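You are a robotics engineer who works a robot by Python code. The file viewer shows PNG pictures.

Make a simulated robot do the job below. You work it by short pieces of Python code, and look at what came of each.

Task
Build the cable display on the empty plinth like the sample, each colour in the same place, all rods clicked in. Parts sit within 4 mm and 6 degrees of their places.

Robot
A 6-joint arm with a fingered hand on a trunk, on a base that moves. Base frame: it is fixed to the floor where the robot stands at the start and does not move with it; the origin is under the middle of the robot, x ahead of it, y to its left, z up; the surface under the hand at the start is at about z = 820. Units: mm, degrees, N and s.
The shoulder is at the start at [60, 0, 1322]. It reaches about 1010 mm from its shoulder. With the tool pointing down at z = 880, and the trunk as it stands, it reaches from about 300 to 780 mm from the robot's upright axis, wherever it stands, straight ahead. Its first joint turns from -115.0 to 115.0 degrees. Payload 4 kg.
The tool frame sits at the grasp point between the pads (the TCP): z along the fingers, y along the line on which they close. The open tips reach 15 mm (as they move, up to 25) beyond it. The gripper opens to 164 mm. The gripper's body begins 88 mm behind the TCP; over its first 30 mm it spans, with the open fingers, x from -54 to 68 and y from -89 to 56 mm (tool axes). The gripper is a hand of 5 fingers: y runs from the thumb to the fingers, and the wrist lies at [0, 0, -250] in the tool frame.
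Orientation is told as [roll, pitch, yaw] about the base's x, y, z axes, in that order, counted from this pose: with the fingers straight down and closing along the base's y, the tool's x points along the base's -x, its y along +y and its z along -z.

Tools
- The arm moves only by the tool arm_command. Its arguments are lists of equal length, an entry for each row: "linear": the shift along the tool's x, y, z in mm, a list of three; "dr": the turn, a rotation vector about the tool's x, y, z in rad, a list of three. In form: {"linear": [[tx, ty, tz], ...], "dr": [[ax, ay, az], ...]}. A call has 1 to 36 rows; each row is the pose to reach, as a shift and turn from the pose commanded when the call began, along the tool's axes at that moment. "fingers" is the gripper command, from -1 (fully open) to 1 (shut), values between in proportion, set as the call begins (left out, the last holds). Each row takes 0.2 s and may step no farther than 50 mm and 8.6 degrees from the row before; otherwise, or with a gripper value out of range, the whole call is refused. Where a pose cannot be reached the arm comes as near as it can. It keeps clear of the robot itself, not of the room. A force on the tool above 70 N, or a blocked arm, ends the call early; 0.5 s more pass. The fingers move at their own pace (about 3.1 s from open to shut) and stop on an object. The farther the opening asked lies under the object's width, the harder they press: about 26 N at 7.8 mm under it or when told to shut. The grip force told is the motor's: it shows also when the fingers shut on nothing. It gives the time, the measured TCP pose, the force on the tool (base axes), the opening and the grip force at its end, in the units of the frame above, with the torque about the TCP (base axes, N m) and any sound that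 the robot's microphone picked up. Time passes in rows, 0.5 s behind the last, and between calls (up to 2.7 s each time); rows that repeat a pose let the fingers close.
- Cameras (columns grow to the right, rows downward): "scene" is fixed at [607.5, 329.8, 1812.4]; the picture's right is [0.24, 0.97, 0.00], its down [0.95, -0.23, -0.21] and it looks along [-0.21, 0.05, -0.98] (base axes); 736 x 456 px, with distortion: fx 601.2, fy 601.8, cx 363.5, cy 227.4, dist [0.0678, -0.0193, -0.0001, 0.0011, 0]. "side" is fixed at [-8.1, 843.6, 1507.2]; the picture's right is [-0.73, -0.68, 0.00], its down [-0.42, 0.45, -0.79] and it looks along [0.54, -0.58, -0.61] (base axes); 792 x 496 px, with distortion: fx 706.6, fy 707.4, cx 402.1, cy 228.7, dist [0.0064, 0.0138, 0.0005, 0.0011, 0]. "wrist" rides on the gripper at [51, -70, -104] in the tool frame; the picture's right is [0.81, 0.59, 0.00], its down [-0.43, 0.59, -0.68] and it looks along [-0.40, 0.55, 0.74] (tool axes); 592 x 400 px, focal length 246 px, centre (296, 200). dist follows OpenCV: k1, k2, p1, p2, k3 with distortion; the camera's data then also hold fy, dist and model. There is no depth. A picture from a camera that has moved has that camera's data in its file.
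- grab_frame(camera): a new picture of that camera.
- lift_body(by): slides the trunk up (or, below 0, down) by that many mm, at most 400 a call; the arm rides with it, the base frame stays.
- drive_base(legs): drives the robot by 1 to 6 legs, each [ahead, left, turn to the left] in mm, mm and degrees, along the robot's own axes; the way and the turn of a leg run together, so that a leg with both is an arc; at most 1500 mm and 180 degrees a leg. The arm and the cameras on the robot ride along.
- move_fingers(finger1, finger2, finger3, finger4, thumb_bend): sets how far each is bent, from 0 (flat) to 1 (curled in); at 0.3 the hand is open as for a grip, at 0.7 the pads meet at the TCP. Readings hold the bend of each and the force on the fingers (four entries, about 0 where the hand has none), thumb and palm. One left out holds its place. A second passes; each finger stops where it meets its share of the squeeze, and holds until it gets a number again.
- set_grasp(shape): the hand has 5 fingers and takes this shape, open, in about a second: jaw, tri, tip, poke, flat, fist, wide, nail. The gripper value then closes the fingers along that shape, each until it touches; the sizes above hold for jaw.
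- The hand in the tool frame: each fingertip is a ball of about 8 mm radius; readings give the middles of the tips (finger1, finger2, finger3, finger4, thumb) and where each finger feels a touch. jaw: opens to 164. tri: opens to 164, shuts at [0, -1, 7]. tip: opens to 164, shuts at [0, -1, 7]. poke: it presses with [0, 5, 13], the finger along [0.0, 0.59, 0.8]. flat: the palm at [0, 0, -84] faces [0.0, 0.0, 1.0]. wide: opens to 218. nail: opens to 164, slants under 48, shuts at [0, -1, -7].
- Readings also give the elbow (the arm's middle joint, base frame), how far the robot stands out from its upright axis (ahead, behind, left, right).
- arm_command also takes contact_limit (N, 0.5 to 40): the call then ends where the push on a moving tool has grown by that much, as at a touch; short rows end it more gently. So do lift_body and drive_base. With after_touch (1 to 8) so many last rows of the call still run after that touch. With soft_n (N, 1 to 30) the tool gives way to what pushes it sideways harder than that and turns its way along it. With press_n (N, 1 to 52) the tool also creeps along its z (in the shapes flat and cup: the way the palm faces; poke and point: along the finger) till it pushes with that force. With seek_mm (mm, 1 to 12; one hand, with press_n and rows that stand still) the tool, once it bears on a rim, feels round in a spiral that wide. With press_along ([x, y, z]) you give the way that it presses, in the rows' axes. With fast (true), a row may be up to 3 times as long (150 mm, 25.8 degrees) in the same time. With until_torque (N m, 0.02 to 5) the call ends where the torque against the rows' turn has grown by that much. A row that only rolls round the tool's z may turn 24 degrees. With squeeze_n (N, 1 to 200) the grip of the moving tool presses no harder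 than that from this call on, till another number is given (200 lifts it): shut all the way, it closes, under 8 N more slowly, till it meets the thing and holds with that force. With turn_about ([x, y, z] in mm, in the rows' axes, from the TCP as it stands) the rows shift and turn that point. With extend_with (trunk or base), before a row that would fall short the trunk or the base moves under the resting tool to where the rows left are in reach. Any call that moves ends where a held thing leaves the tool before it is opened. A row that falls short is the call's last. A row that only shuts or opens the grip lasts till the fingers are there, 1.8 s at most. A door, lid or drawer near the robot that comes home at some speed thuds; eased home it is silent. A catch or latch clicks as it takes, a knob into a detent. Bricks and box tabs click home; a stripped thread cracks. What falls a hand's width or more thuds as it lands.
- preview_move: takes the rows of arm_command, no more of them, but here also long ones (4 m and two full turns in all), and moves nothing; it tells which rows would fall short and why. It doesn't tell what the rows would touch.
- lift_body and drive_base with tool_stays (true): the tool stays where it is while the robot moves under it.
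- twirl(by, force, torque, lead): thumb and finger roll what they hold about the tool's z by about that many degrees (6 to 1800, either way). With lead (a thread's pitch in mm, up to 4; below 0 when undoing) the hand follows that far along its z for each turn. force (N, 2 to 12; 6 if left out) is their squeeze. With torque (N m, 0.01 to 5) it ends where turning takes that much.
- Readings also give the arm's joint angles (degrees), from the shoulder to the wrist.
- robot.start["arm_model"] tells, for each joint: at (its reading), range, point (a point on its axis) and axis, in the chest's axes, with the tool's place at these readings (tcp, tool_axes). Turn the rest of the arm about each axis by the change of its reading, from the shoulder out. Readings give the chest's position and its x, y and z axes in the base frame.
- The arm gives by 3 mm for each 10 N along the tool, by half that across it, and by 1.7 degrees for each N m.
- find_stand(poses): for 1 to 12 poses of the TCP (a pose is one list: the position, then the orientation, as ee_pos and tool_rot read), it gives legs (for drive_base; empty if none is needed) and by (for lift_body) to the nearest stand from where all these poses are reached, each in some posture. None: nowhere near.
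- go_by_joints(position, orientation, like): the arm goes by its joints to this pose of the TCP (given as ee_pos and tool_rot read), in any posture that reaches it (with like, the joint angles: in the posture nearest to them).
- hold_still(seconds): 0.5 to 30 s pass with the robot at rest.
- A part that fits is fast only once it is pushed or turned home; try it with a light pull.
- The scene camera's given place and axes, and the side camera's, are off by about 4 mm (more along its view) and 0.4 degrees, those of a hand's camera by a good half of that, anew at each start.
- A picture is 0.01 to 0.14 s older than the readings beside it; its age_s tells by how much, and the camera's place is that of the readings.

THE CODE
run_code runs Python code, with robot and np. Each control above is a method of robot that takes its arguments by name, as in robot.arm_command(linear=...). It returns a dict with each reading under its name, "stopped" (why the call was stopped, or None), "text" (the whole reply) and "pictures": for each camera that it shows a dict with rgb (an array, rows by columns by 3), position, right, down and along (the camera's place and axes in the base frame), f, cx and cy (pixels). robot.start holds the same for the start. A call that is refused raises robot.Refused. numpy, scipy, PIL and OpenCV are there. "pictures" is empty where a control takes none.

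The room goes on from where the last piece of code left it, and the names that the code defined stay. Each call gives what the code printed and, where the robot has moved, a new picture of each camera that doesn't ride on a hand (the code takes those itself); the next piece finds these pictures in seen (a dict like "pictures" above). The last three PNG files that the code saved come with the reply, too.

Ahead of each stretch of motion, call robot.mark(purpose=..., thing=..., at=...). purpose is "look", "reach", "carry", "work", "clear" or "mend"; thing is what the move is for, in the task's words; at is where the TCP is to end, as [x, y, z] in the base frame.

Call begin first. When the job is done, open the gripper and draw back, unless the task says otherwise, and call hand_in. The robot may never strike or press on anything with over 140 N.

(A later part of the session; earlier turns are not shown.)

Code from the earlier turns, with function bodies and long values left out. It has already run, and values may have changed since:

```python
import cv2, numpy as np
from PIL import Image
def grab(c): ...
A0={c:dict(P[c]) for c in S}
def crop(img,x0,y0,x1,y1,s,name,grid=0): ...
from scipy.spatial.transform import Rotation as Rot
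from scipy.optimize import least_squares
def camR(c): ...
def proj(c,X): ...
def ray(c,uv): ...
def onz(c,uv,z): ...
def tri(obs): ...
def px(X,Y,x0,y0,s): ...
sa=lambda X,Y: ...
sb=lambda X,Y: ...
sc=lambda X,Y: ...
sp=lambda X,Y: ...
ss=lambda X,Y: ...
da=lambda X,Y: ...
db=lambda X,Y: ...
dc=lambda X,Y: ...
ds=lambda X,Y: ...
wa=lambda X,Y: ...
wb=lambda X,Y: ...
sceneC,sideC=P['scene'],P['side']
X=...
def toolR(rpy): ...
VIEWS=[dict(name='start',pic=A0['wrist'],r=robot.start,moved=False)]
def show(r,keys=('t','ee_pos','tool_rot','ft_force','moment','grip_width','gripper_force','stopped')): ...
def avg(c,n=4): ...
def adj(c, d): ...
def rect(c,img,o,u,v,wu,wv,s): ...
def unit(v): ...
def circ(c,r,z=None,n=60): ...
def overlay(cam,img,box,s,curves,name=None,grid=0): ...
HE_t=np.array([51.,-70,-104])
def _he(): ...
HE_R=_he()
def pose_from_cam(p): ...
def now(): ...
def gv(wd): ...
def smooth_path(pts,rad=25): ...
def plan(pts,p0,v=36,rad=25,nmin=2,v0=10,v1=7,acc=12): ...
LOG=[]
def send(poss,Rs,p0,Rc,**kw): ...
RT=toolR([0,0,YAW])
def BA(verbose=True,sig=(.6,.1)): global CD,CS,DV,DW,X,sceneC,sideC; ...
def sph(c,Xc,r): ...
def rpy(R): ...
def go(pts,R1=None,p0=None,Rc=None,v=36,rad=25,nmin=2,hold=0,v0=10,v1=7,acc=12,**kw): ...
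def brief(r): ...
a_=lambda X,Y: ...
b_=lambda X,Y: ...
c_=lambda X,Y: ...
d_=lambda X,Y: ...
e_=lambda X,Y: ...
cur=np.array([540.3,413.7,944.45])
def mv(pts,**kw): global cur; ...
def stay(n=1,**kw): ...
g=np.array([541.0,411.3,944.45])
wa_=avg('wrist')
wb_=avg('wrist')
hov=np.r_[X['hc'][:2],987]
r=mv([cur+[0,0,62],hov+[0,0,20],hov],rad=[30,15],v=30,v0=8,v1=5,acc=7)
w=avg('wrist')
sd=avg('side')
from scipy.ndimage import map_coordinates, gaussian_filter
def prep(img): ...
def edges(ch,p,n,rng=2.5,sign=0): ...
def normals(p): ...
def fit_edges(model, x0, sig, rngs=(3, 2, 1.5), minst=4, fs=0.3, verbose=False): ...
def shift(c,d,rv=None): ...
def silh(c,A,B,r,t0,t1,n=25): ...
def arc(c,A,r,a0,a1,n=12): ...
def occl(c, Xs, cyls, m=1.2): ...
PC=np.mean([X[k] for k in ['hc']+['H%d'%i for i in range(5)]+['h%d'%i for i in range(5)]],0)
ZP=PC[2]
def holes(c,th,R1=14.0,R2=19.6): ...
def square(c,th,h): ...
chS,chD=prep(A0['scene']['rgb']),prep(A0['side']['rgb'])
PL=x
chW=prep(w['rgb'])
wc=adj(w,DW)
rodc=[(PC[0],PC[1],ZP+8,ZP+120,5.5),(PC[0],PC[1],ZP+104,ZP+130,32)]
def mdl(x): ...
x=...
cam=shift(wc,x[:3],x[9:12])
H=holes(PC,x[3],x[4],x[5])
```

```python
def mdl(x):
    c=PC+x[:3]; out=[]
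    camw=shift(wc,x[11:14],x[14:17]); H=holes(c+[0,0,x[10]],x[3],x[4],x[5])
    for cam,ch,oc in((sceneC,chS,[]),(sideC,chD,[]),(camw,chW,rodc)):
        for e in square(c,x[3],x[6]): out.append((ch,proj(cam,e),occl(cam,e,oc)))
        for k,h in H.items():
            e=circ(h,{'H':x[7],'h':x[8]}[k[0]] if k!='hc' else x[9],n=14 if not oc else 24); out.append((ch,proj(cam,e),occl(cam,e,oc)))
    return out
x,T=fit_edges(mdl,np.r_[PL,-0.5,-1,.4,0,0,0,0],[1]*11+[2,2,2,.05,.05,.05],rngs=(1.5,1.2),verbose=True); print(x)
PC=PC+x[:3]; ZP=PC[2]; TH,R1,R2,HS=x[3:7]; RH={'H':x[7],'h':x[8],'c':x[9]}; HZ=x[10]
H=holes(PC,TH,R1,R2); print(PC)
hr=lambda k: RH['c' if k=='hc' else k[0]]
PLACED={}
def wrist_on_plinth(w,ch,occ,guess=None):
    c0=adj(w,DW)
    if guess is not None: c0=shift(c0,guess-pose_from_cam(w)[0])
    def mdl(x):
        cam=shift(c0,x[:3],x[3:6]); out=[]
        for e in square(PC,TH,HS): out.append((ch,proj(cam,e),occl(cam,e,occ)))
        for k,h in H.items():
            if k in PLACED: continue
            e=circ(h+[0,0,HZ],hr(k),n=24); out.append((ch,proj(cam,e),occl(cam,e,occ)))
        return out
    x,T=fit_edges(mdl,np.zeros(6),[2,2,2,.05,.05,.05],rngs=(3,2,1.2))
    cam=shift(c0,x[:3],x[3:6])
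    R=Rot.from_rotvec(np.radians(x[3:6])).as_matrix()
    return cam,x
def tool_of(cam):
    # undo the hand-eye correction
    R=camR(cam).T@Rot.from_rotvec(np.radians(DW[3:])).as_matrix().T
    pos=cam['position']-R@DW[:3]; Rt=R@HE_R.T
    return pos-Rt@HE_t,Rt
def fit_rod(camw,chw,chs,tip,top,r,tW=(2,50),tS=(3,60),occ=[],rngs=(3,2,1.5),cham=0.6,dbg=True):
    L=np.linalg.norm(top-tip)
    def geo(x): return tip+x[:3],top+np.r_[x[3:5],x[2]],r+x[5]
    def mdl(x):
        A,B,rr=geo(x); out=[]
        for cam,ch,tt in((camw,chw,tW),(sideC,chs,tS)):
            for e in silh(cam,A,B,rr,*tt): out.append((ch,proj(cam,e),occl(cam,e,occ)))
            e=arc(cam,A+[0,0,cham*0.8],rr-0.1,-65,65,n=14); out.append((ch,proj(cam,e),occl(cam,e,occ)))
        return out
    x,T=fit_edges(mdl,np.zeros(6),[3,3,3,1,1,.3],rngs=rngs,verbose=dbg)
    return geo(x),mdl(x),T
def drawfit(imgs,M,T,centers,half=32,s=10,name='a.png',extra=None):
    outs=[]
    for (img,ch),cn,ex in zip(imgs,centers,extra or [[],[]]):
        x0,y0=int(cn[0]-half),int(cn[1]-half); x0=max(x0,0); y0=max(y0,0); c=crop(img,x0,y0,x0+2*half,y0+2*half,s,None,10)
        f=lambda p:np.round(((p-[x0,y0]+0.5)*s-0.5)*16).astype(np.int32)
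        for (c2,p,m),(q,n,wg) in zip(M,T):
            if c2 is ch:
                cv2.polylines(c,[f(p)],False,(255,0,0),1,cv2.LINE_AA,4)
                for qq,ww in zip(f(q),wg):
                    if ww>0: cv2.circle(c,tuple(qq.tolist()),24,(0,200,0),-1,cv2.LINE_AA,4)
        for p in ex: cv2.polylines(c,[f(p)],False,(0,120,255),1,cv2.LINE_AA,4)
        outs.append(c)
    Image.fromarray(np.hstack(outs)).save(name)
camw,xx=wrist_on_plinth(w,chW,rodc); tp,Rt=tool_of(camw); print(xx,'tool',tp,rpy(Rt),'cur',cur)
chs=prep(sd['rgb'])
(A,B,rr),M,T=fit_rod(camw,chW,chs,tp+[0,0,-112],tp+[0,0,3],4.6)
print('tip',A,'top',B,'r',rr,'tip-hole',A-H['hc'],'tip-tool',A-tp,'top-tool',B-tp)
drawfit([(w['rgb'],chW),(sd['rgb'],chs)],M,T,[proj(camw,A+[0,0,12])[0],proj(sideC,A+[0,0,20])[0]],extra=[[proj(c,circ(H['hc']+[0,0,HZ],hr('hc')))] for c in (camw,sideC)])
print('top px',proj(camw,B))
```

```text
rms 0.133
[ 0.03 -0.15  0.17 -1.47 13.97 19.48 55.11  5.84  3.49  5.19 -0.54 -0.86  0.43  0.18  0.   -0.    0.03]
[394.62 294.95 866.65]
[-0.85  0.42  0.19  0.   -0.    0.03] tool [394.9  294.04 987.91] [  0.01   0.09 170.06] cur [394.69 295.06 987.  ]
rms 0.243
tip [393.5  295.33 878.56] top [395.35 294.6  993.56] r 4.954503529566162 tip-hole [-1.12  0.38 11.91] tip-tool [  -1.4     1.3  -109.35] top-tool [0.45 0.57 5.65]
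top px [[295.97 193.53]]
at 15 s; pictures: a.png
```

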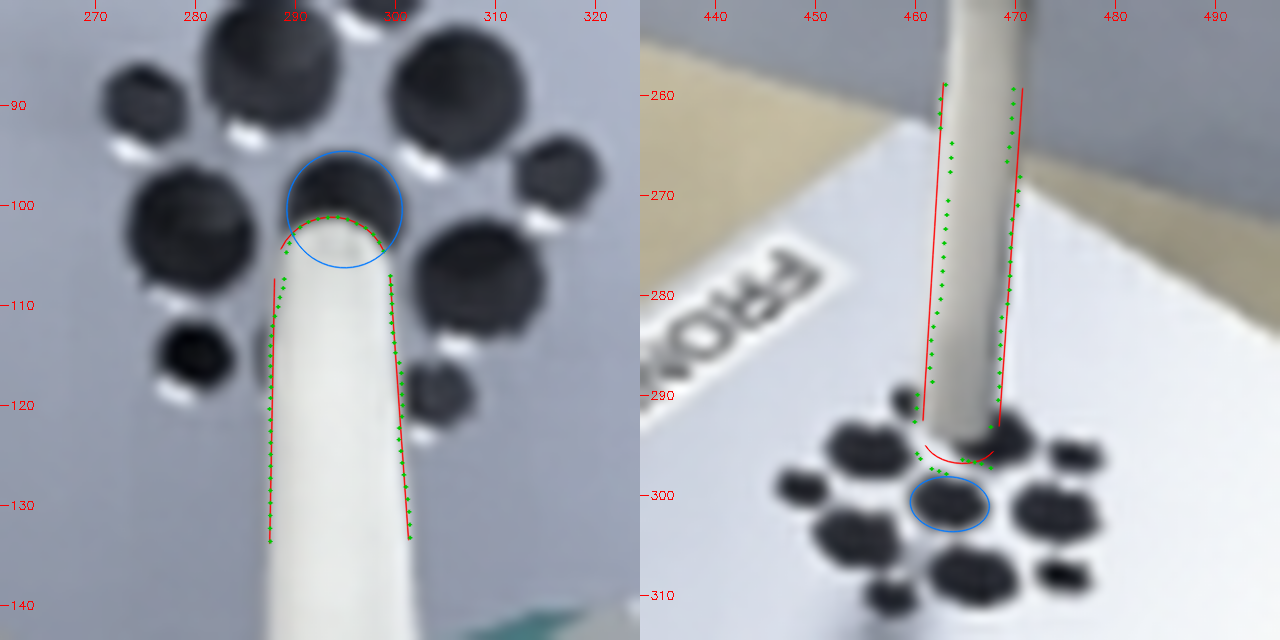

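```python
sd=avg('side',8); w=avg('wrist',8)
d=sd['rgb'].astype(float)-A0['side']['rgb']
dd=np.clip(128+d*2,0,255).astype(np.uint8)
a=crop(dd,448,262,484,308,16,None,5); b=crop(sd['rgb'],448,262,484,308,16,None,5)
Image.fromarray(np.hstack([a,b])).save('a.png')
g=w['rgb']; a=crop(np.clip((g.astype(float)-120)*2,0,255).astype(np.uint8),278,92,312,146,16,None,5); b=crop(g,278,165,312,219,16,None,5)
Image.fromarray(np.hstack([a,b])).save('b.png')
ctr=np.mean([X[k] for k in ['Sgreen','Sred','Sblack','Syellow','Sblue']],0)
for ang,uv in((90.9,ds(336,434)),(162.9,ds(474,447))):
    xy=ctr[:2]+19.48*np.array([np.cos(np.radians(ang)),np.sin(np.radians(ang))]); zs=np.arange(940,980,.1)
    e=proj(sideC,np.c_[np.tile(xy,(len(zs),1)),zs])-uv; i=np.argmin((e**2).sum(1)); print('filler top',zs[i]-ZP,e[i])
v=VIEWS[2]; c2=adj(adj(v['pic'],DV[2]),DW)
for ang,uv in((18.9,px(213,730,0,30,6)),(-53.1,px(391,849,0,30,6))):
    xy=ctr[:2]+19.48*np.array([np.cos(np.radians(ang)),np.sin(np.radians(ang))]); zs=np.arange(940,980,.1)
    e=proj(c2,np.c_[np.tile(xy,(len(zs),1)),zs])-uv; i=np.argmin((e**2).sum(1)); print('filler top',zs[i]-ZP,e[i])
print('cu top',ctr[2]-ZP,'board',X['board1'][2],'rack',X['wb0'][2],X['cu0b'][2],'w top',X['w0'][2],'cu',X['cu0'][2],X['white'],X['grey'],X['orange'])
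```

```text
filler top 94.05063438255661 [-0.14  0.03]
filler top 93.95063438255659 [-0.25 -0.02]
filler top 94.25063438255665 [0.31 0.38]
filler top 93.85063438255656 [-0.09 -0.12]
cu top 140.2865276647932 board 831.6074465564612 rack 855.8099851364498 854.6192855010484 w top 947.71541166961 cu 993.3165668068035 [540.96 266.71 903.37] [453.4  462.39 881.6 ] [631.62 378.06 858.73]
at 15 s; pictures: a.png, b.png
```

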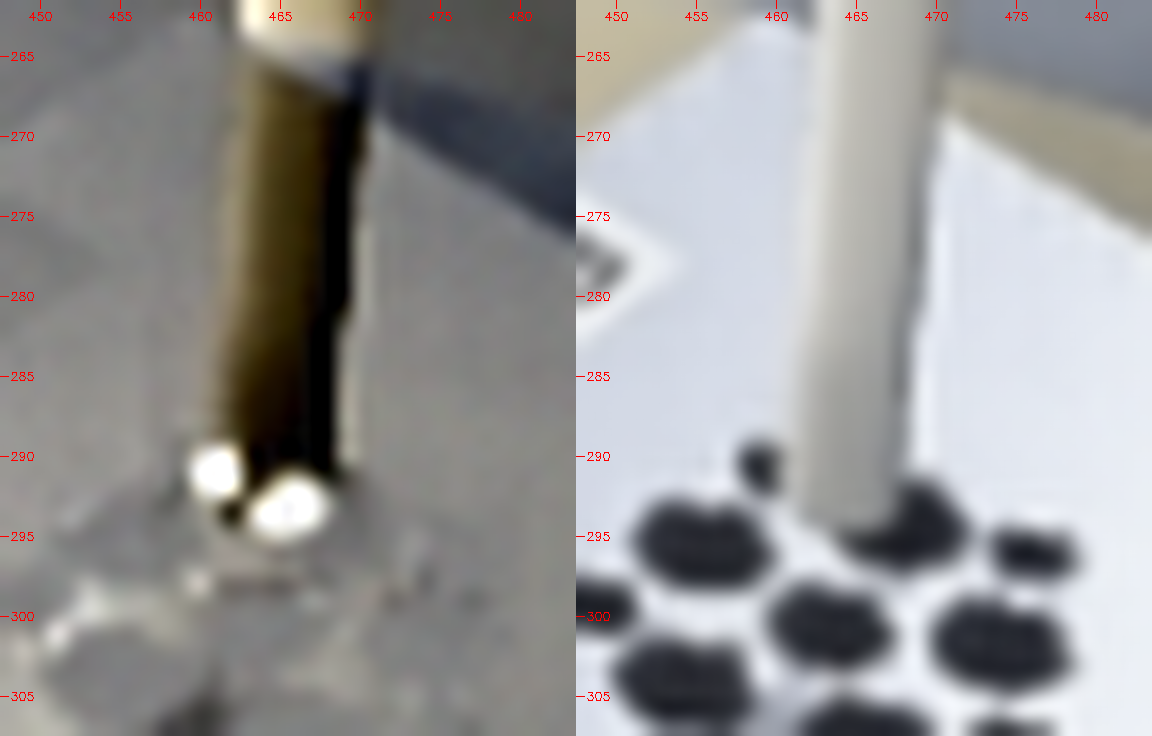

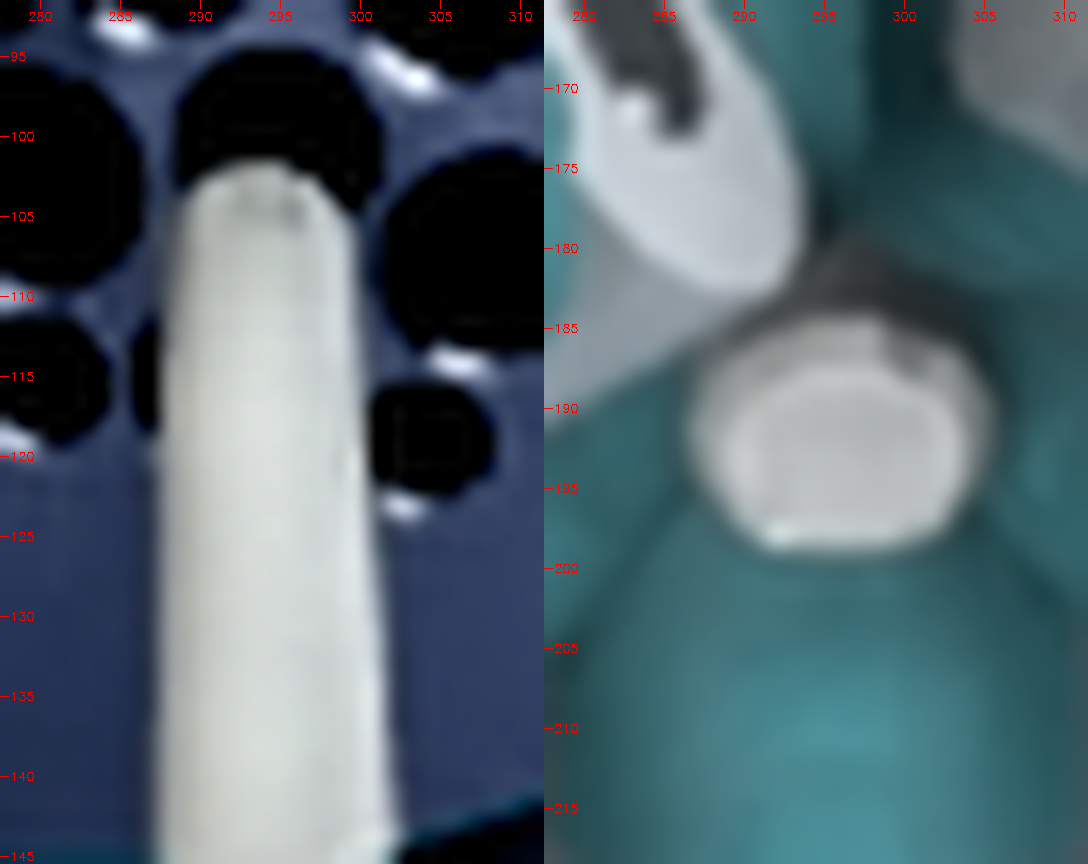

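```python
z0=cur[2]
t=cur+[0.8,-0.7,0]
def rows_to(pts,**kw):
    global cur
    pts=[np.array(p,float) for p in pts]
    r=send(pts,[RT]*len(pts),cur,RT,**kw)
    if r['stopped'] or 'press_n' in kw: print('STOPPED',r['stopped']); cur=np.r_[pts[-1][:2],r['ee_pos'][2]]
    else: cur=pts[-1].copy()
    return r
pts=[t+[0,0,-d] for d in (4,8,11,13,15,17,19,21,23,25,27,29,31,33)]
robot.mark(purpose='carry',thing='centre filler rod',at=(t+[0,0,-30]).round(1).tolist())
r=rows_to(pts,contact_limit=4); brief(r); print(r['text'])
w=avg('wrist'); sd=avg('side')
crop(w['rgb'],255,75,335,215,7,'a.png',10)
crop(sd['rgb'],430,230,500,325,10,'b.png',10);
```

```text
STOPPED stopped in row 14: the force on the tool changed by as much as was asked; the commanded pose now lies on the row's line, as far along as the tool got
t: 18.2 | ee_pos: [394.6, 296.7, 955.3] | tool_rot: [-0.2, -0.1, 170.0] | ft_force: [0.5, 0.8, -0.8] | moment: [0.0, -0.01, 0.05] | grip_width: 2.7 | gripper_force: 23.4 | stopped: stopped in row 14: the force on the tool changed by as much as was asked; the commanded pose now lies on the row's line, as far along as the tool got
   touch : [[4.5, -0.3, 7.4], [3.0, 4.2, 7.0], [-2.5, 5.0, 6.1], [-4.7, 0.1, 5.8], [0.1, -4.0, 5.8]]
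   heard : snap
   stopped in row 14 : the force on the tool changed by as much as was asked; the commanded pose now lies on the row's line, as far along as the tool got
   cam pose [395.72 293.51 957.21] [  0.03   0.04 170.03]
t: 18.2
ee_pos: [394.6, 296.7, 955.3]
tool_rot: [-0.2, -0.1, 170.0]
ft_force: [0.5, 0.8, -0.8]
moment: [0.0, -0.01, 0.05]
grip_width: 2.7
gripper_force: 23.4
shape: jaw
bend: [0.69, 0.69, 0.69, 0.7, 0.69]
finger forces: [21.6, 23.8, 25.0, 21.1, 20.5, 0.1]
fingertips: [[8.6, -2.2, 7.4], [6.7, 7.8, 6.7], [-5.5, 8.5, 6.7], [-9.0, -2.3, 6.3], [0.5, -7.4, 6.2]]
touch: [[4.5, -0.3, 7.4], [3.0, 4.2, 7.0], [-2.5, 5.0, 6.1], [-4.7, 0.1, 5.8], [0.1, -4.0, 5.8]]
joint angles: [-0.4, 35.9, 0.0, 128.1, 0.8, 15.9, 99.6]
elbow: [245.9, 291.1, 1586.6]
joints allow a turn about the tool's z of: [70.0, -270.0]
trunk travel left (down, up): [-850.0, 140.0]
robot x, y, heading: [-50.9, 289.9, -0.1]
stands out: [535.0, 329.0, 308.0, 308.0]
chest position: [-52.0, 292.6, 1321.6]
chest axes: [[1.0, -0.0016, -0.0014], [0.0016, 1.0, -0.001], [0.0014, 0.001, 1.0]]
heard: snap
stopped in row 14: the force on the tool changed by as much as was asked; the commanded pose now lies on the row's line, as far along as the tool got
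at 18 s; pictures: scene, side, a.png, b.png
```

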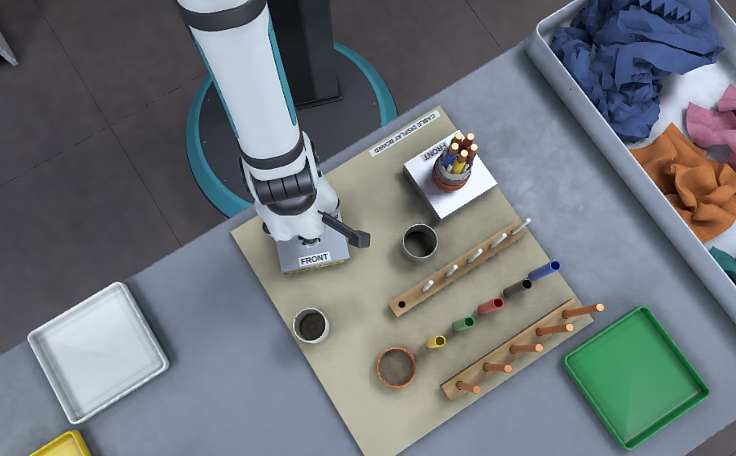

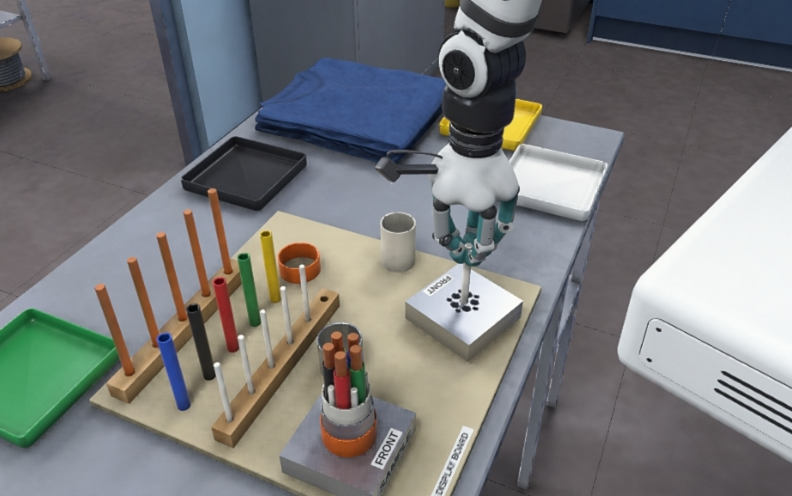

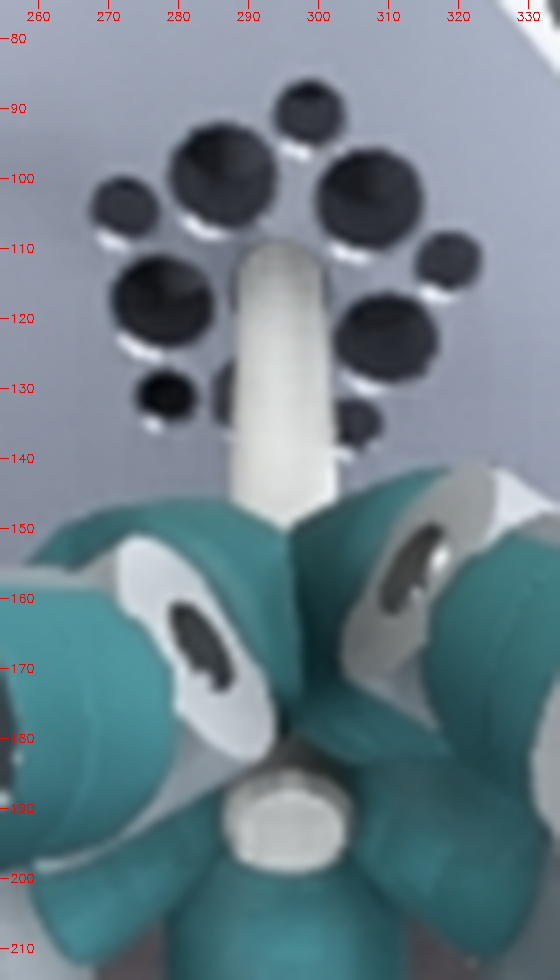

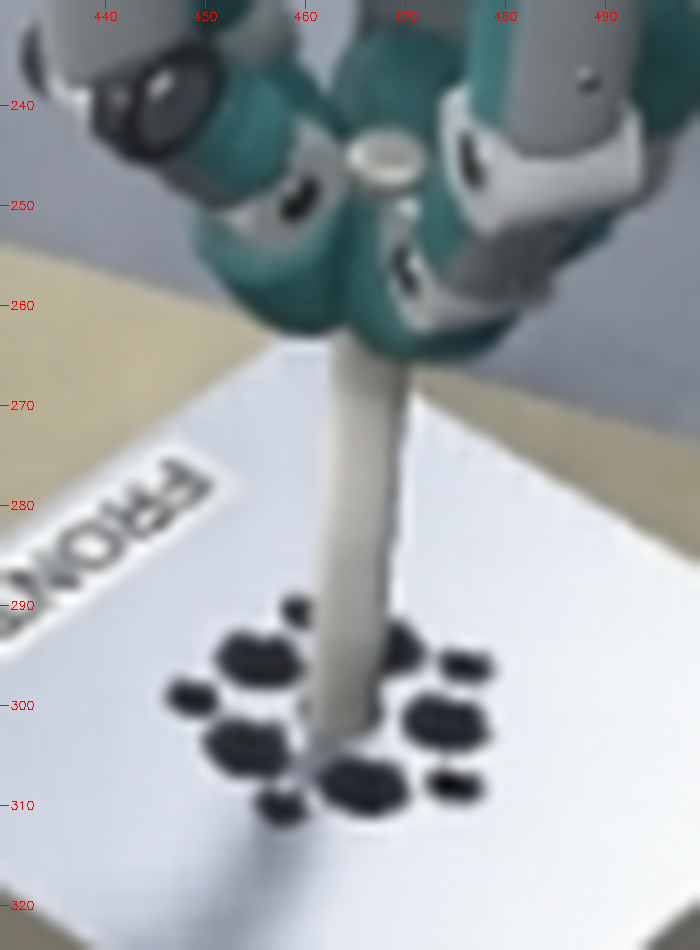

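```python
def zon(cam,uv,xy,lo=900,hi=1050):
    zs=np.arange(lo,hi,.1); e=proj(cam,np.c_[np.tile(xy,(len(zs),1)),zs])-uv; i=np.argmin((e**2).sum(1)); return zs[i],e[i]
print('top by side',zon(sideC,px(386,156,430,230,10),H['hc'][:2])[0]-ZP)
PLACED['hc']=(H['hc'][0],H['hc'][1],ZP,ZP+94,5)
chW=prep(w['rgb'])
camw,xx=wrist_on_plinth(w,chW,[PLACED['hc'],(PC[0],PC[1],ZP+72,ZP+100,34)]); tp,Rt=tool_of(camw); print(xx,'tool',tp,rpy(Rt),'cur',cur)
print('top by wrist',zon(camw,px(289,830,255,75,7),H['hc'][:2]),ZP)
cur[2]=tp[2]
robot.mark(purpose='work',thing='centre filler rod',at=(cur+[0,0,1]).round(1).tolist())
r=rows_to([cur+[0,0,1.0]]*2); brief(r)
w=avg('wrist'); sd=avg('side')
crop(w['rgb'],255,75,335,215,7,'a.png',10)
crop(sd['rgb'],430,230,500,325,10,'b.png',10);
```

```text
top by side 94.4506343825658
[-0.37  0.76  0.1   0.01 -0.    0.04] tool [395.39 294.25 957.29] [  0.02   0.04 170.08] cur [395.49 294.36 955.3 ]
top by wrist (np.float64(961.700000000014), array([-1.63,  0.03])) 866.6493656174481
t: 19.1 | ee_pos: [394.4, 296.9, 955.3] | tool_rot: [-0.2, -0.1, 170.0] | ft_force: [0.8, 1.1, -3.9] | moment: [-0.01, -0.01, 0.02] | grip_width: 2.8 | gripper_force: 25.8 | stopped: None
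   touch : [[4.1, 0.1, 6.9], [3.1, 5.1, 8.1], [-3.4, 5.5, 5.3], [-5.1, -0.2, 6.4], [-0.5, -4.2, 6.1]]
   cam pose [395.5  293.72 957.21] [  0.04   0.04 170.02]
at 19 s; pictures: scene, side, a.png, b.png
```

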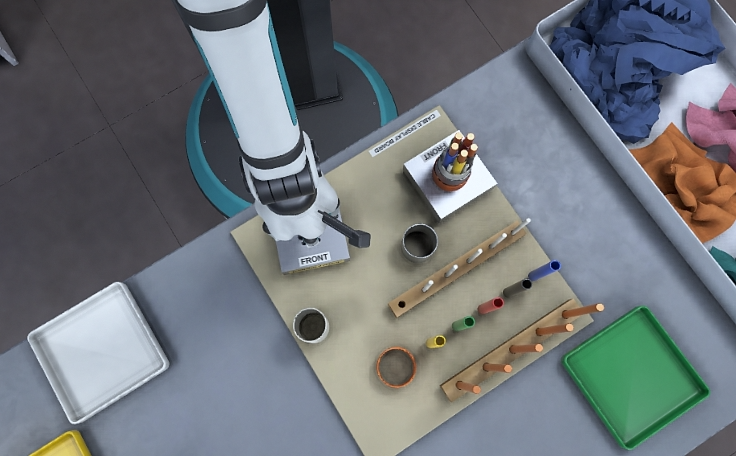

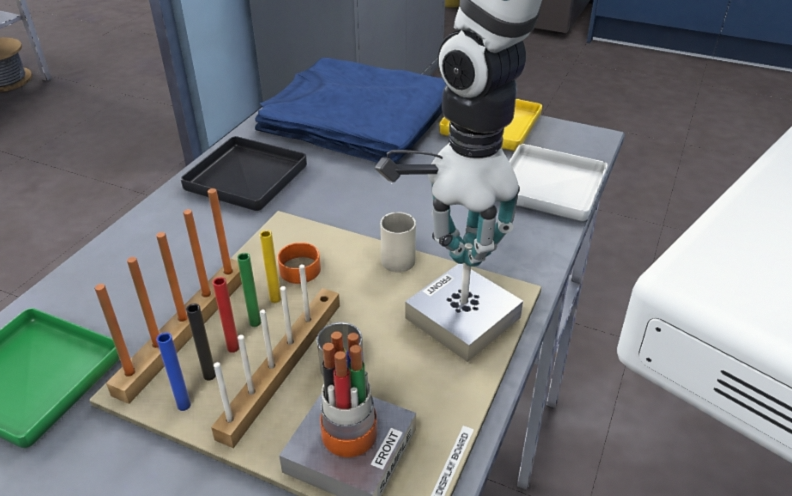

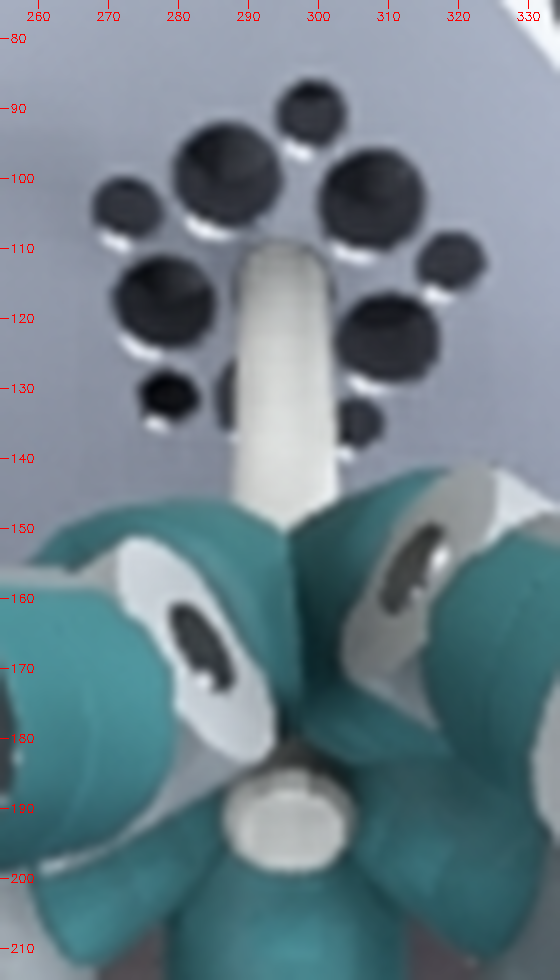

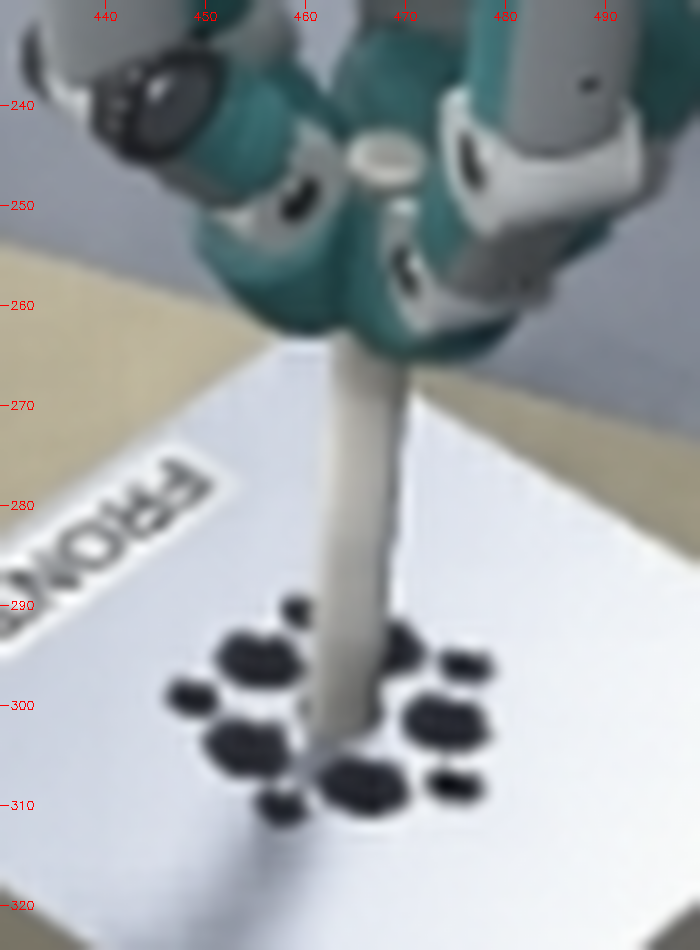

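```python
# the hand's true axis in my tool frame, from the centred rod
top_w=onz(camw,px(289,830,255,75,7),ZP+94.4); AX=Rt.T@(top_w-tp); print('axis offset',AX)
RT_old=RT; YAW=TH+36-8+170; print('yaw',YAW); RT=toolR([0,0,YAW])
cur=np.array([395.4,294.3,958.2])
g=np.r_[X['w1'][:2],X['w1'][2]+2.5]
robot.mark(purpose='clear',thing='centre filler rod',at=(cur+[0,0,35]).round(1).tolist())
r=robot.arm_command(linear=[[0,0,0]],dr=[[0,0,0]],fingers=gv(24)); brief(r)
robot.mark(purpose='reach',thing='thin filler rod',at=g.round(1).tolist())
poss=plan([cur+[0,0,48],g+[0,0,52],g],cur,v=36,rad=[24,26],v0=8,v1=6,acc=9); n=len(poss)
t=np.clip((np.arange(1,n+1)-1.5)/(n-3.5),0,1); e=t*t*(3-2*t); rv=Rot.from_matrix(RT_old.T@RT).as_rotvec()
print(n,np.degrees(np.diff(e).max()*np.linalg.norm(rv)))
r=send(poss,[RT_old@Rot.from_rotvec(rv*f).as_matrix() for f in e],cur,RT_old); cur=g.copy(); brief(r); print(g)
w=avg('wrist'); sd=avg('side')
crop(w['rgb'],0,0,592,400,2,'a.png',50)
crop(w['rgb'],250,100,350,230,7,'b.png',10)
crop(sd['rgb'],430,230,500,325,10,'c.png',10);
```

```text
axis offset [-0.51  0.38 -3.76]
yaw 196.53492036759897
t: 20.5 | ee_pos: [394.2, 294.8, 956.8] | tool_rot: [-0.2, -0.1, 170.0] | ft_force: [0.1, 0.8, -0.3] | moment: [-0.02, 0.01, 0.02] | grip_width: 24.1 | gripper_force: 0.0 | stopped: None
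   mean force : [0.13, 0.23, -0.98]
   cam pose [395.17 293.83 958.97] [ -0.02   0.01 169.92]
12 4.6448262805078615
t: 23.8 | ee_pos: [526.1, 451.7, 949.7] | tool_rot: [-0.5, 0.1, -163.5] | ft_force: [-0.1, -0.3, 0.1] | moment: [0.02, -0.03, 0.01] | grip_width: 23.6 | gripper_force: 0.0 | stopped: None
   cam pose [527.52 451.75 951.5 ] [  -0.26   -0.02 -163.5 ]
[526.89 452.09 950.19]
at 24 s; pictures: scene, side, a.png, b.png, c.png
```

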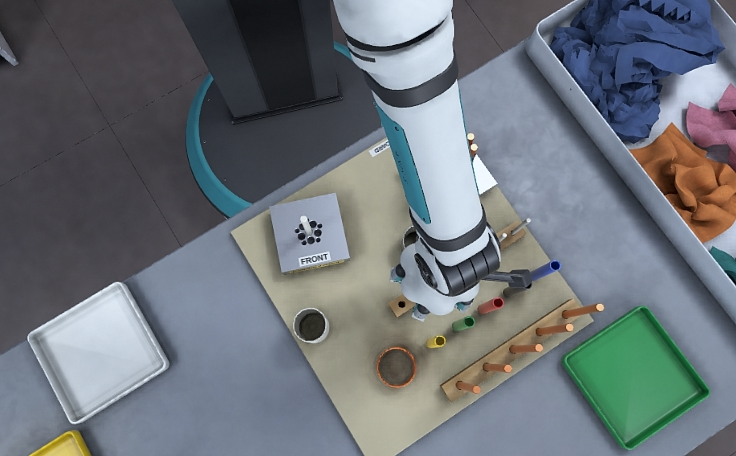

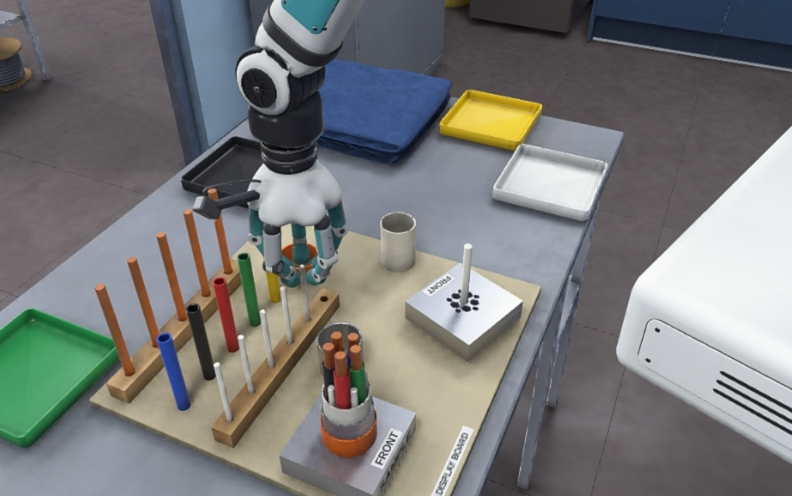

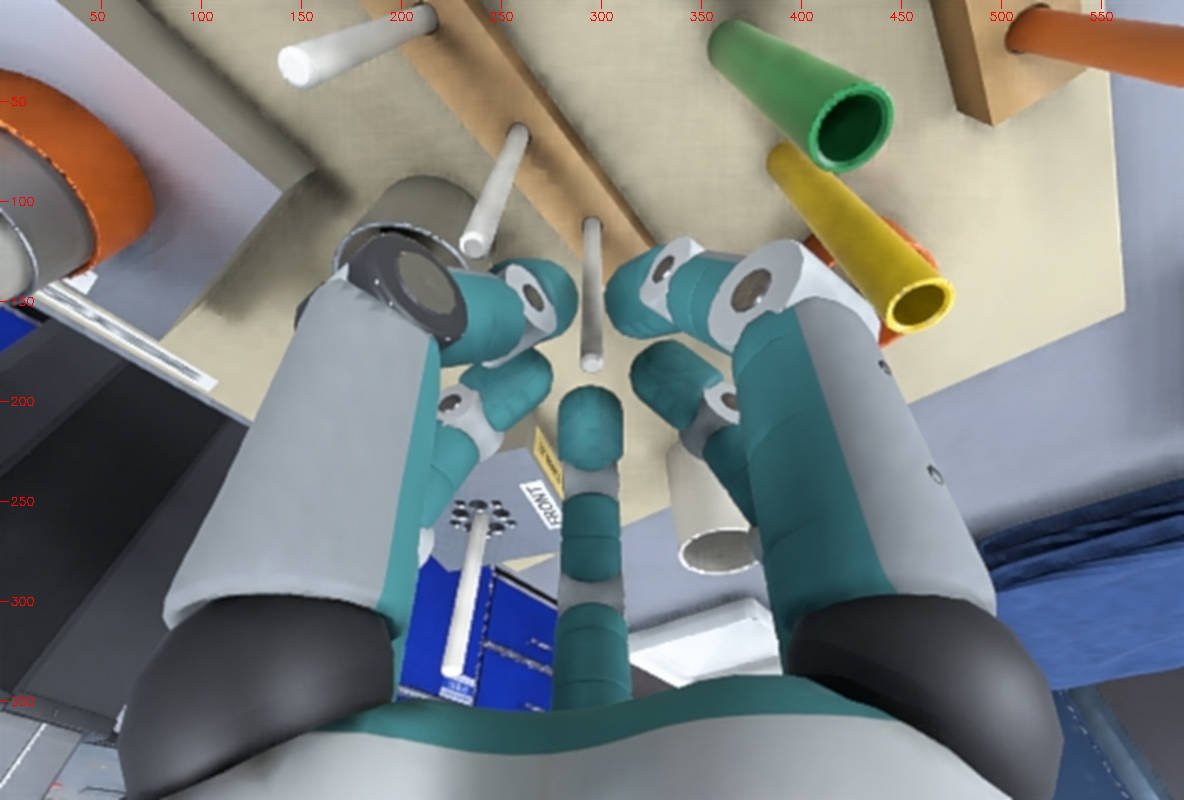

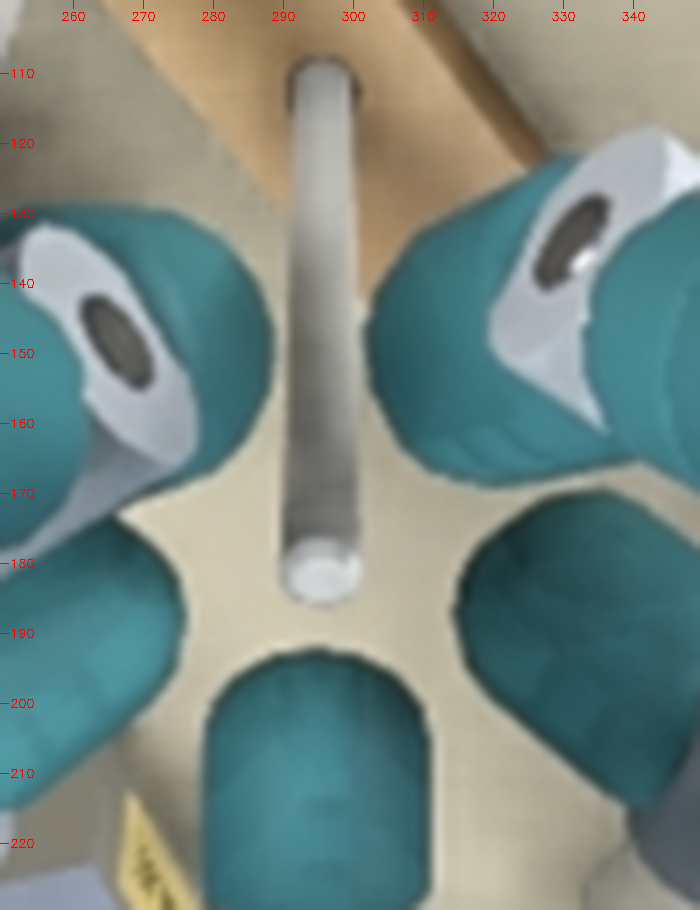

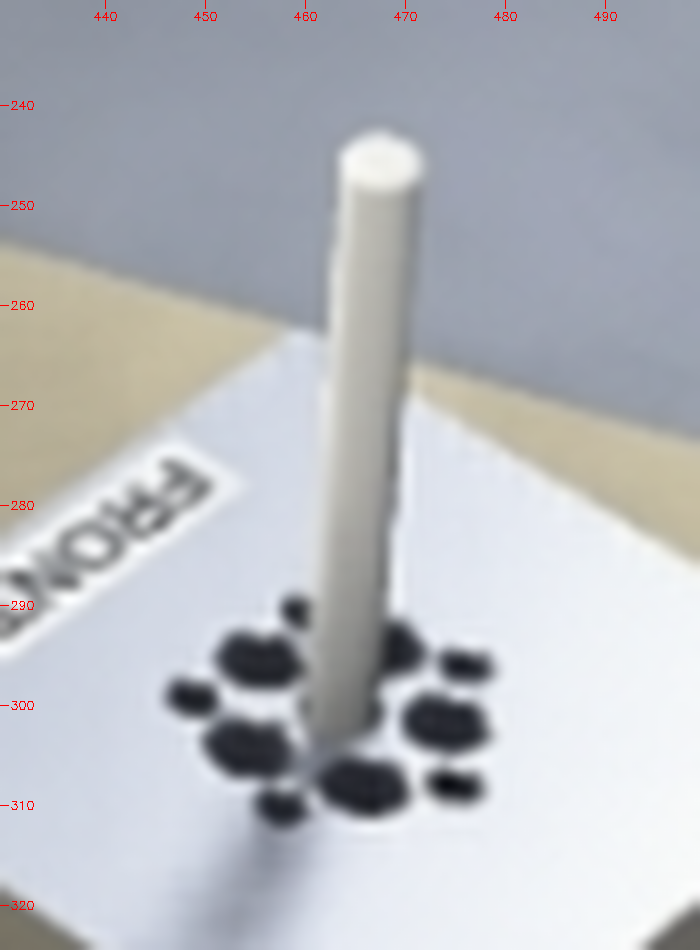

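```python
AX=np.array([-0.5,0.38,0])
HM=np.ones((400,592),np.uint8)
cv2.fillPoly(HM,[np.array([(52,400),(78,300),(128,165),(172,124),(192,112),(222,118),(236,130),(250,125),(278,126),(286,136),(286,196),(304,196),(304,134),(318,122),(340,114),(360,124),(398,116),(415,128),(442,165),(502,300),(540,400)])],0)
def hmask(p,M=None):
    M=HM if M is None else M
    q=np.round(p).astype(int); return M[np.clip(q[:,1],0,399),np.clip(q[:,0],0,591)]
ZB=831.6; ZRACK=855.5
OBJ={}
for i in range(1,6):
    b=X['wb%d'%i] if i<4 else X['wb3']+(X['wb3']-X['wb0'])/3*(i-3)
    OBJ['w%d'%i]=dict(A=np.r_[b[:2],ZRACK],B=X['w%d'%i].copy(),r=3.05,ch=.6)
for i in range(5):
    b=X['cu%db'%i] if i!=3 else (X['cu2b']+X['cu4b'])/2
    OBJ['cu%d'%i]=dict(A=np.r_[b[:2],ZRACK],B=X['cu%d'%i].copy(),r=5.4,ch=0)
for k in ['yellow','green','red','black','blue']:
    OBJ[k]=dict(A=np.r_[X[k][:2],ZB],B=X[k].copy(),r=7.9,ch=0)
def cyl_curves(cam,o):
    L=np.linalg.norm(o['B']-o['A'])
    c=silh(cam,o['A'],o['B'],o['r'],3,L-3,n=20)
    c.append(arc(cam,o['B']-[0,0,o['ch']*.5],o['r']-o['ch']*.3,105,255,n=16))
    c.append(arc(cam,o['B']-[0,0,o['ch']],o['r'],-75,75,n=16))
    c.append(arc(cam,o['A'],o['r'],-70,70,n=12))
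    return c
def wrist_on_objs(w,guess,keys=None,name='a.png'):
    ch=prep(w['rgb']); c0=adj(w,DW); c0=shift(c0,guess-pose_from_cam(w)[0])
    keys=[k for k in (keys or OBJ) if np.linalg.norm(OBJ[k]['B'][:2]-guess[:2])<135]
    keys=[k for k in keys if (OBJ[k]['B']-c0['position'])@c0['along']>40]
    def mdl(x):
        cam=shift(c0,x[:3],x[3:6]); out=[]
        for k in keys:
            oc=[(*OBJ[j]['B'][:2],OBJ[j]['A'][2],OBJ[j]['B'][2],OBJ[j]['r']) for j in keys if j!=k]
            for e in cyl_curves(cam,OBJ[k]):
                p=proj(cam,e); out.append((ch,p,hmask(p)*occl(cam,e,oc)))
        return out
    x,T=fit_edges(mdl,np.zeros(6),[1.5,1.5,1.5,.06,.06,.06],rngs=(4,2.5,1.5),verbose=True,fs=.5)
    cam=shift(c0,x[:3],x[3:6])
    if name:
        s=3; c=crop(w['rgb'],100,0,500,230,s,None)
        for (c2,p,m),(q,n,wg) in zip(mdl(x),T):
            for pp_,ww in zip(p,wg):
                if ww>0: cv2.circle(c,tuple(np.round(((pp_-[100,0]+.5)*s-.5)*16).astype(int).tolist()),14,(255,0,0),-1,cv2.LINE_AA,4)
        Image.fromarray(c).save(name)
    return cam
cam=wrist_on_objs(w,cur); tp,Rt=tool_of(cam); print('tool',tp,rpy(Rt),'cur',cur)
print('rod top in tool',Rt.T@(X['w1']-tp)-AX,'by px',Rt.T@(onz(cam,(295.4,182.0),X['w1'][2])-tp)-AX)
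```

```text
rms 0.286
tool [527.31 451.17 951.89] [  -0.21    0.   -163.2 ] cur [526.89 452.09 950.19]
rod top in tool [ 0.36 -1.36  4.21] by px [ 0.46 -1.01  4.21]
at 24 s; pictures: a.png
```

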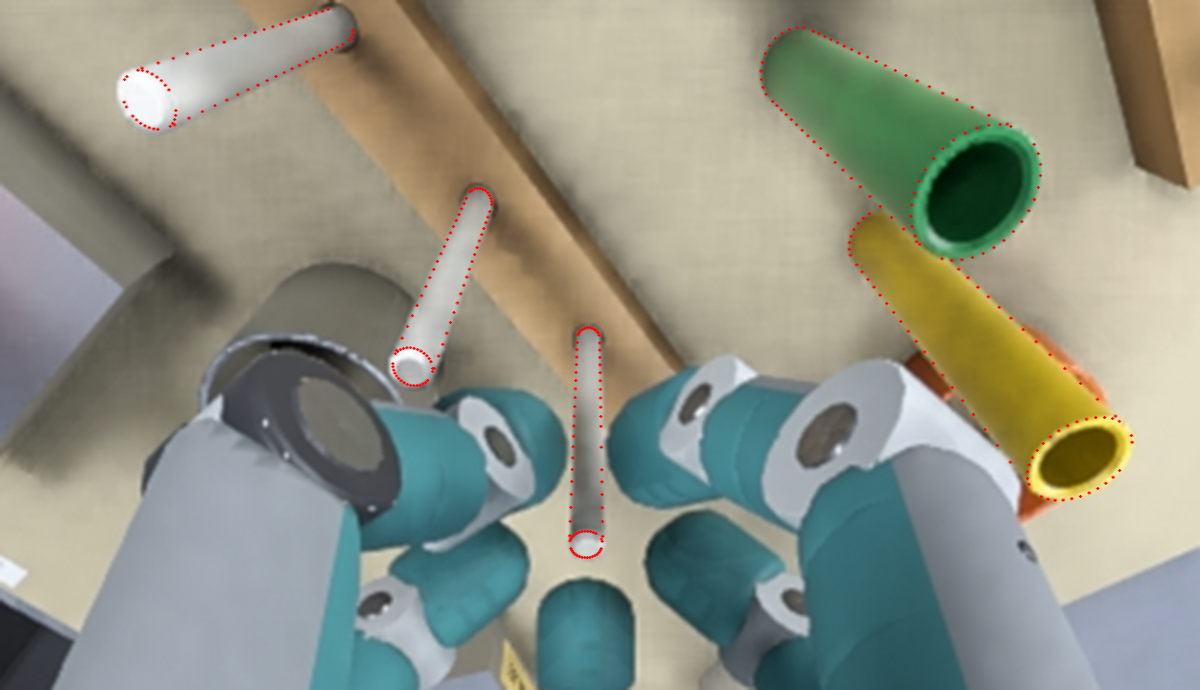

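```python
cur=np.array([527.3,451.3,951.7])
g=cur+RT@np.array([0.4,-1.1,2.0])
robot.mark(purpose='reach',thing='thin filler rod',at=g.round(1).tolist())
r=mv([g],nmin=1)
r=stay(1,fingers=1); brief(r); print(r['fingertips'],r['finger forces'])
wb_=avg('wrist')
crop(wb_['rgb'],250,100,350,230,7,'a.png',10);
```

```text
t: 25.8 | ee_pos: [526.8, 451.9, 948.5] | tool_rot: [-0.3, 0.0, -163.5] | ft_force: [0.5, -0.3, -0.1] | moment: [-0.01, 0.02, 0.0] | grip_width: 0.0 | gripper_force: 18.0 | stopped: None
   mean force : [0.17, 0.29, 0.35]
   touch : [[2.3, -1.2, 7.1], [0.8, 1.4, 8.2], [-2.0, 2.0, 7.0], [-3.4, -0.9, 6.7], [0.4, -3.4, 6.2]]
   cam pose [527.4  451.79 949.59] [  -0.24    0.03 -163.43]
[[7.9, -1.7, 7.2], [3.9, 6.3, 8.3], [-5.4, 6.4, 6.7], [-8.2, -2.4, 6.9], [-0.7, -8.5, 6.2]] [19.8, 21.5, 21.3, 20.8, 23.0, 0.1]
at 26 s; pictures: scene, side, a.png
```

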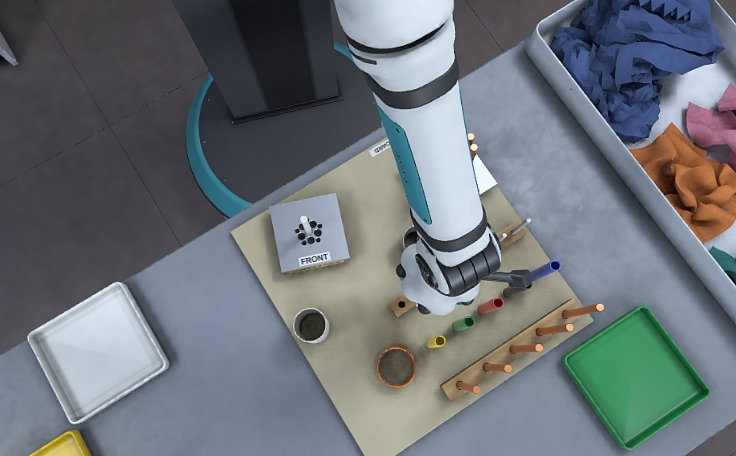

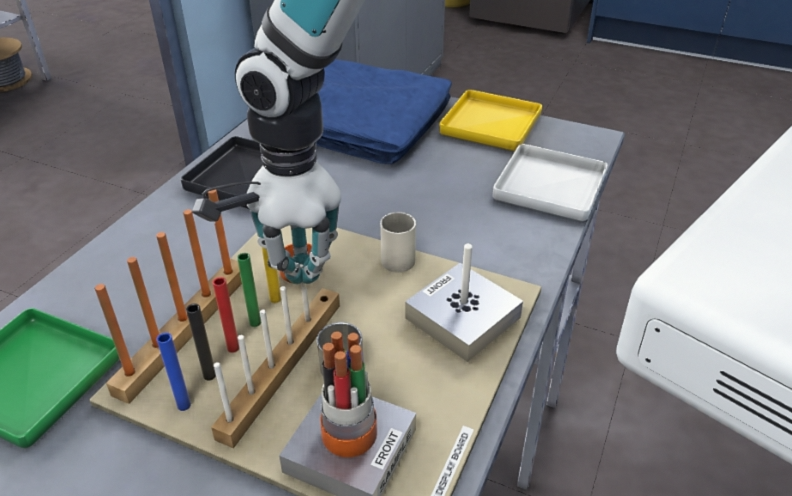

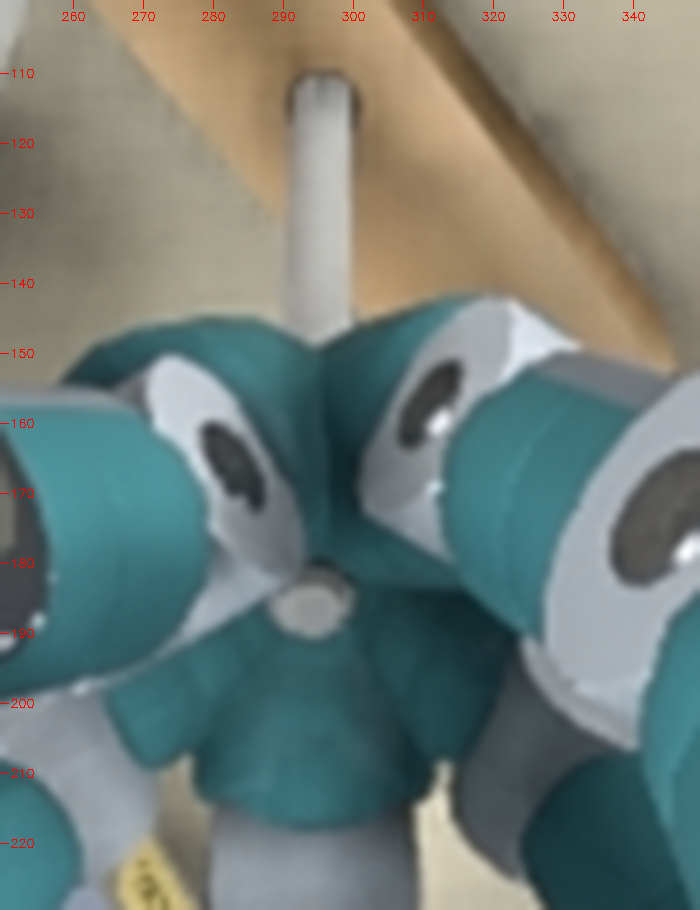

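```python
hov=np.r_[H['h3'][:2],ZP+112+8]
robot.mark(purpose='carry',thing='thin filler rod',at=hov.round(1).tolist())
r=mv([cur+[0,0,58],np.r_[H['h3'][:2]+[36,-3],1003],hov+[0,0,5],hov],rad=[28,25,5],v=32,v0=8,v1=5,acc=7); brief(r); print(r['fingertips'],r['finger forces'])
w=avg('wrist'); sd=avg('side'); chW=prep(w['rgb']); chs=prep(sd['rgb'])
def handocc(p,rr=5): return [(p[0],p[1],ZP+5,p[2],rr),(p[0],p[1],p[2]-16,p[2]+10,32)]
camw,xx=wrist_on_plinth(w,chW,list(PLACED.values())+handocc(cur),guess=cur); tp,Rt=tool_of(camw); print(xx,'tool',tp,rpy(Rt),'cur',cur)
def guide(cam,k,r,h0,h1):
    A=H[k]+[0,0,h0];B=H[k]+[0,0,h1]
    return [(e,(255,0,0)) for e in silh(cam,A,B,r,0,h1-h0)]+[(circ(A,r),(255,0,0)),(circ(H[k]+[0,0,HZ],hr(k)),(0,160,255))]
hh=tp[2]-112-ZP
overlay(camw,w['rgb'],(255,65,335,205),8,guide(camw,'h3',3.05,hh,hh+110),'a.png',10)
overlay(sideC,sd['rgb'],(440,220,500,320),11,guide(sideC,'h3',3.05,hh,hh+110),'b.png',10);
```

```text
t: 28.8 | ee_pos: [386.2, 279.0, 984.1] | tool_rot: [-0.4, 0.1, -163.7] | ft_force: [0.7, 0.5, -0.5] | moment: [-0.03, 0.0, 0.01] | grip_width: 0.7 | gripper_force: 18.2 | stopped: None
   touch : [[4.1, -0.9, 7.6], [2.0, 3.4, 8.3], [-1.9, 2.6, 7.1], [-3.1, -1.6, 6.7], [1.1, -2.7, 6.4]]
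   cam pose [387.44 277.86 985.87] [  -0.19    0.11 -163.45]
[[8.7, -2.3, 8.0], [4.6, 7.3, 8.3], [-4.0, 5.7, 6.7], [-6.7, -1.9, 6.9], [0.1, -8.0, 6.1]] [17.9, 18.6, 21.8, 18.3, 19.5, 0.1]
[-0.28  0.91 -0.65  0.02 -0.02  0.03] tool [387.93 277.51 985.97] [  -0.2     0.13 -163.42] cur [388.13 276.58 986.65]
at 29 s; pictures: scene, side, a.png, b.png
```

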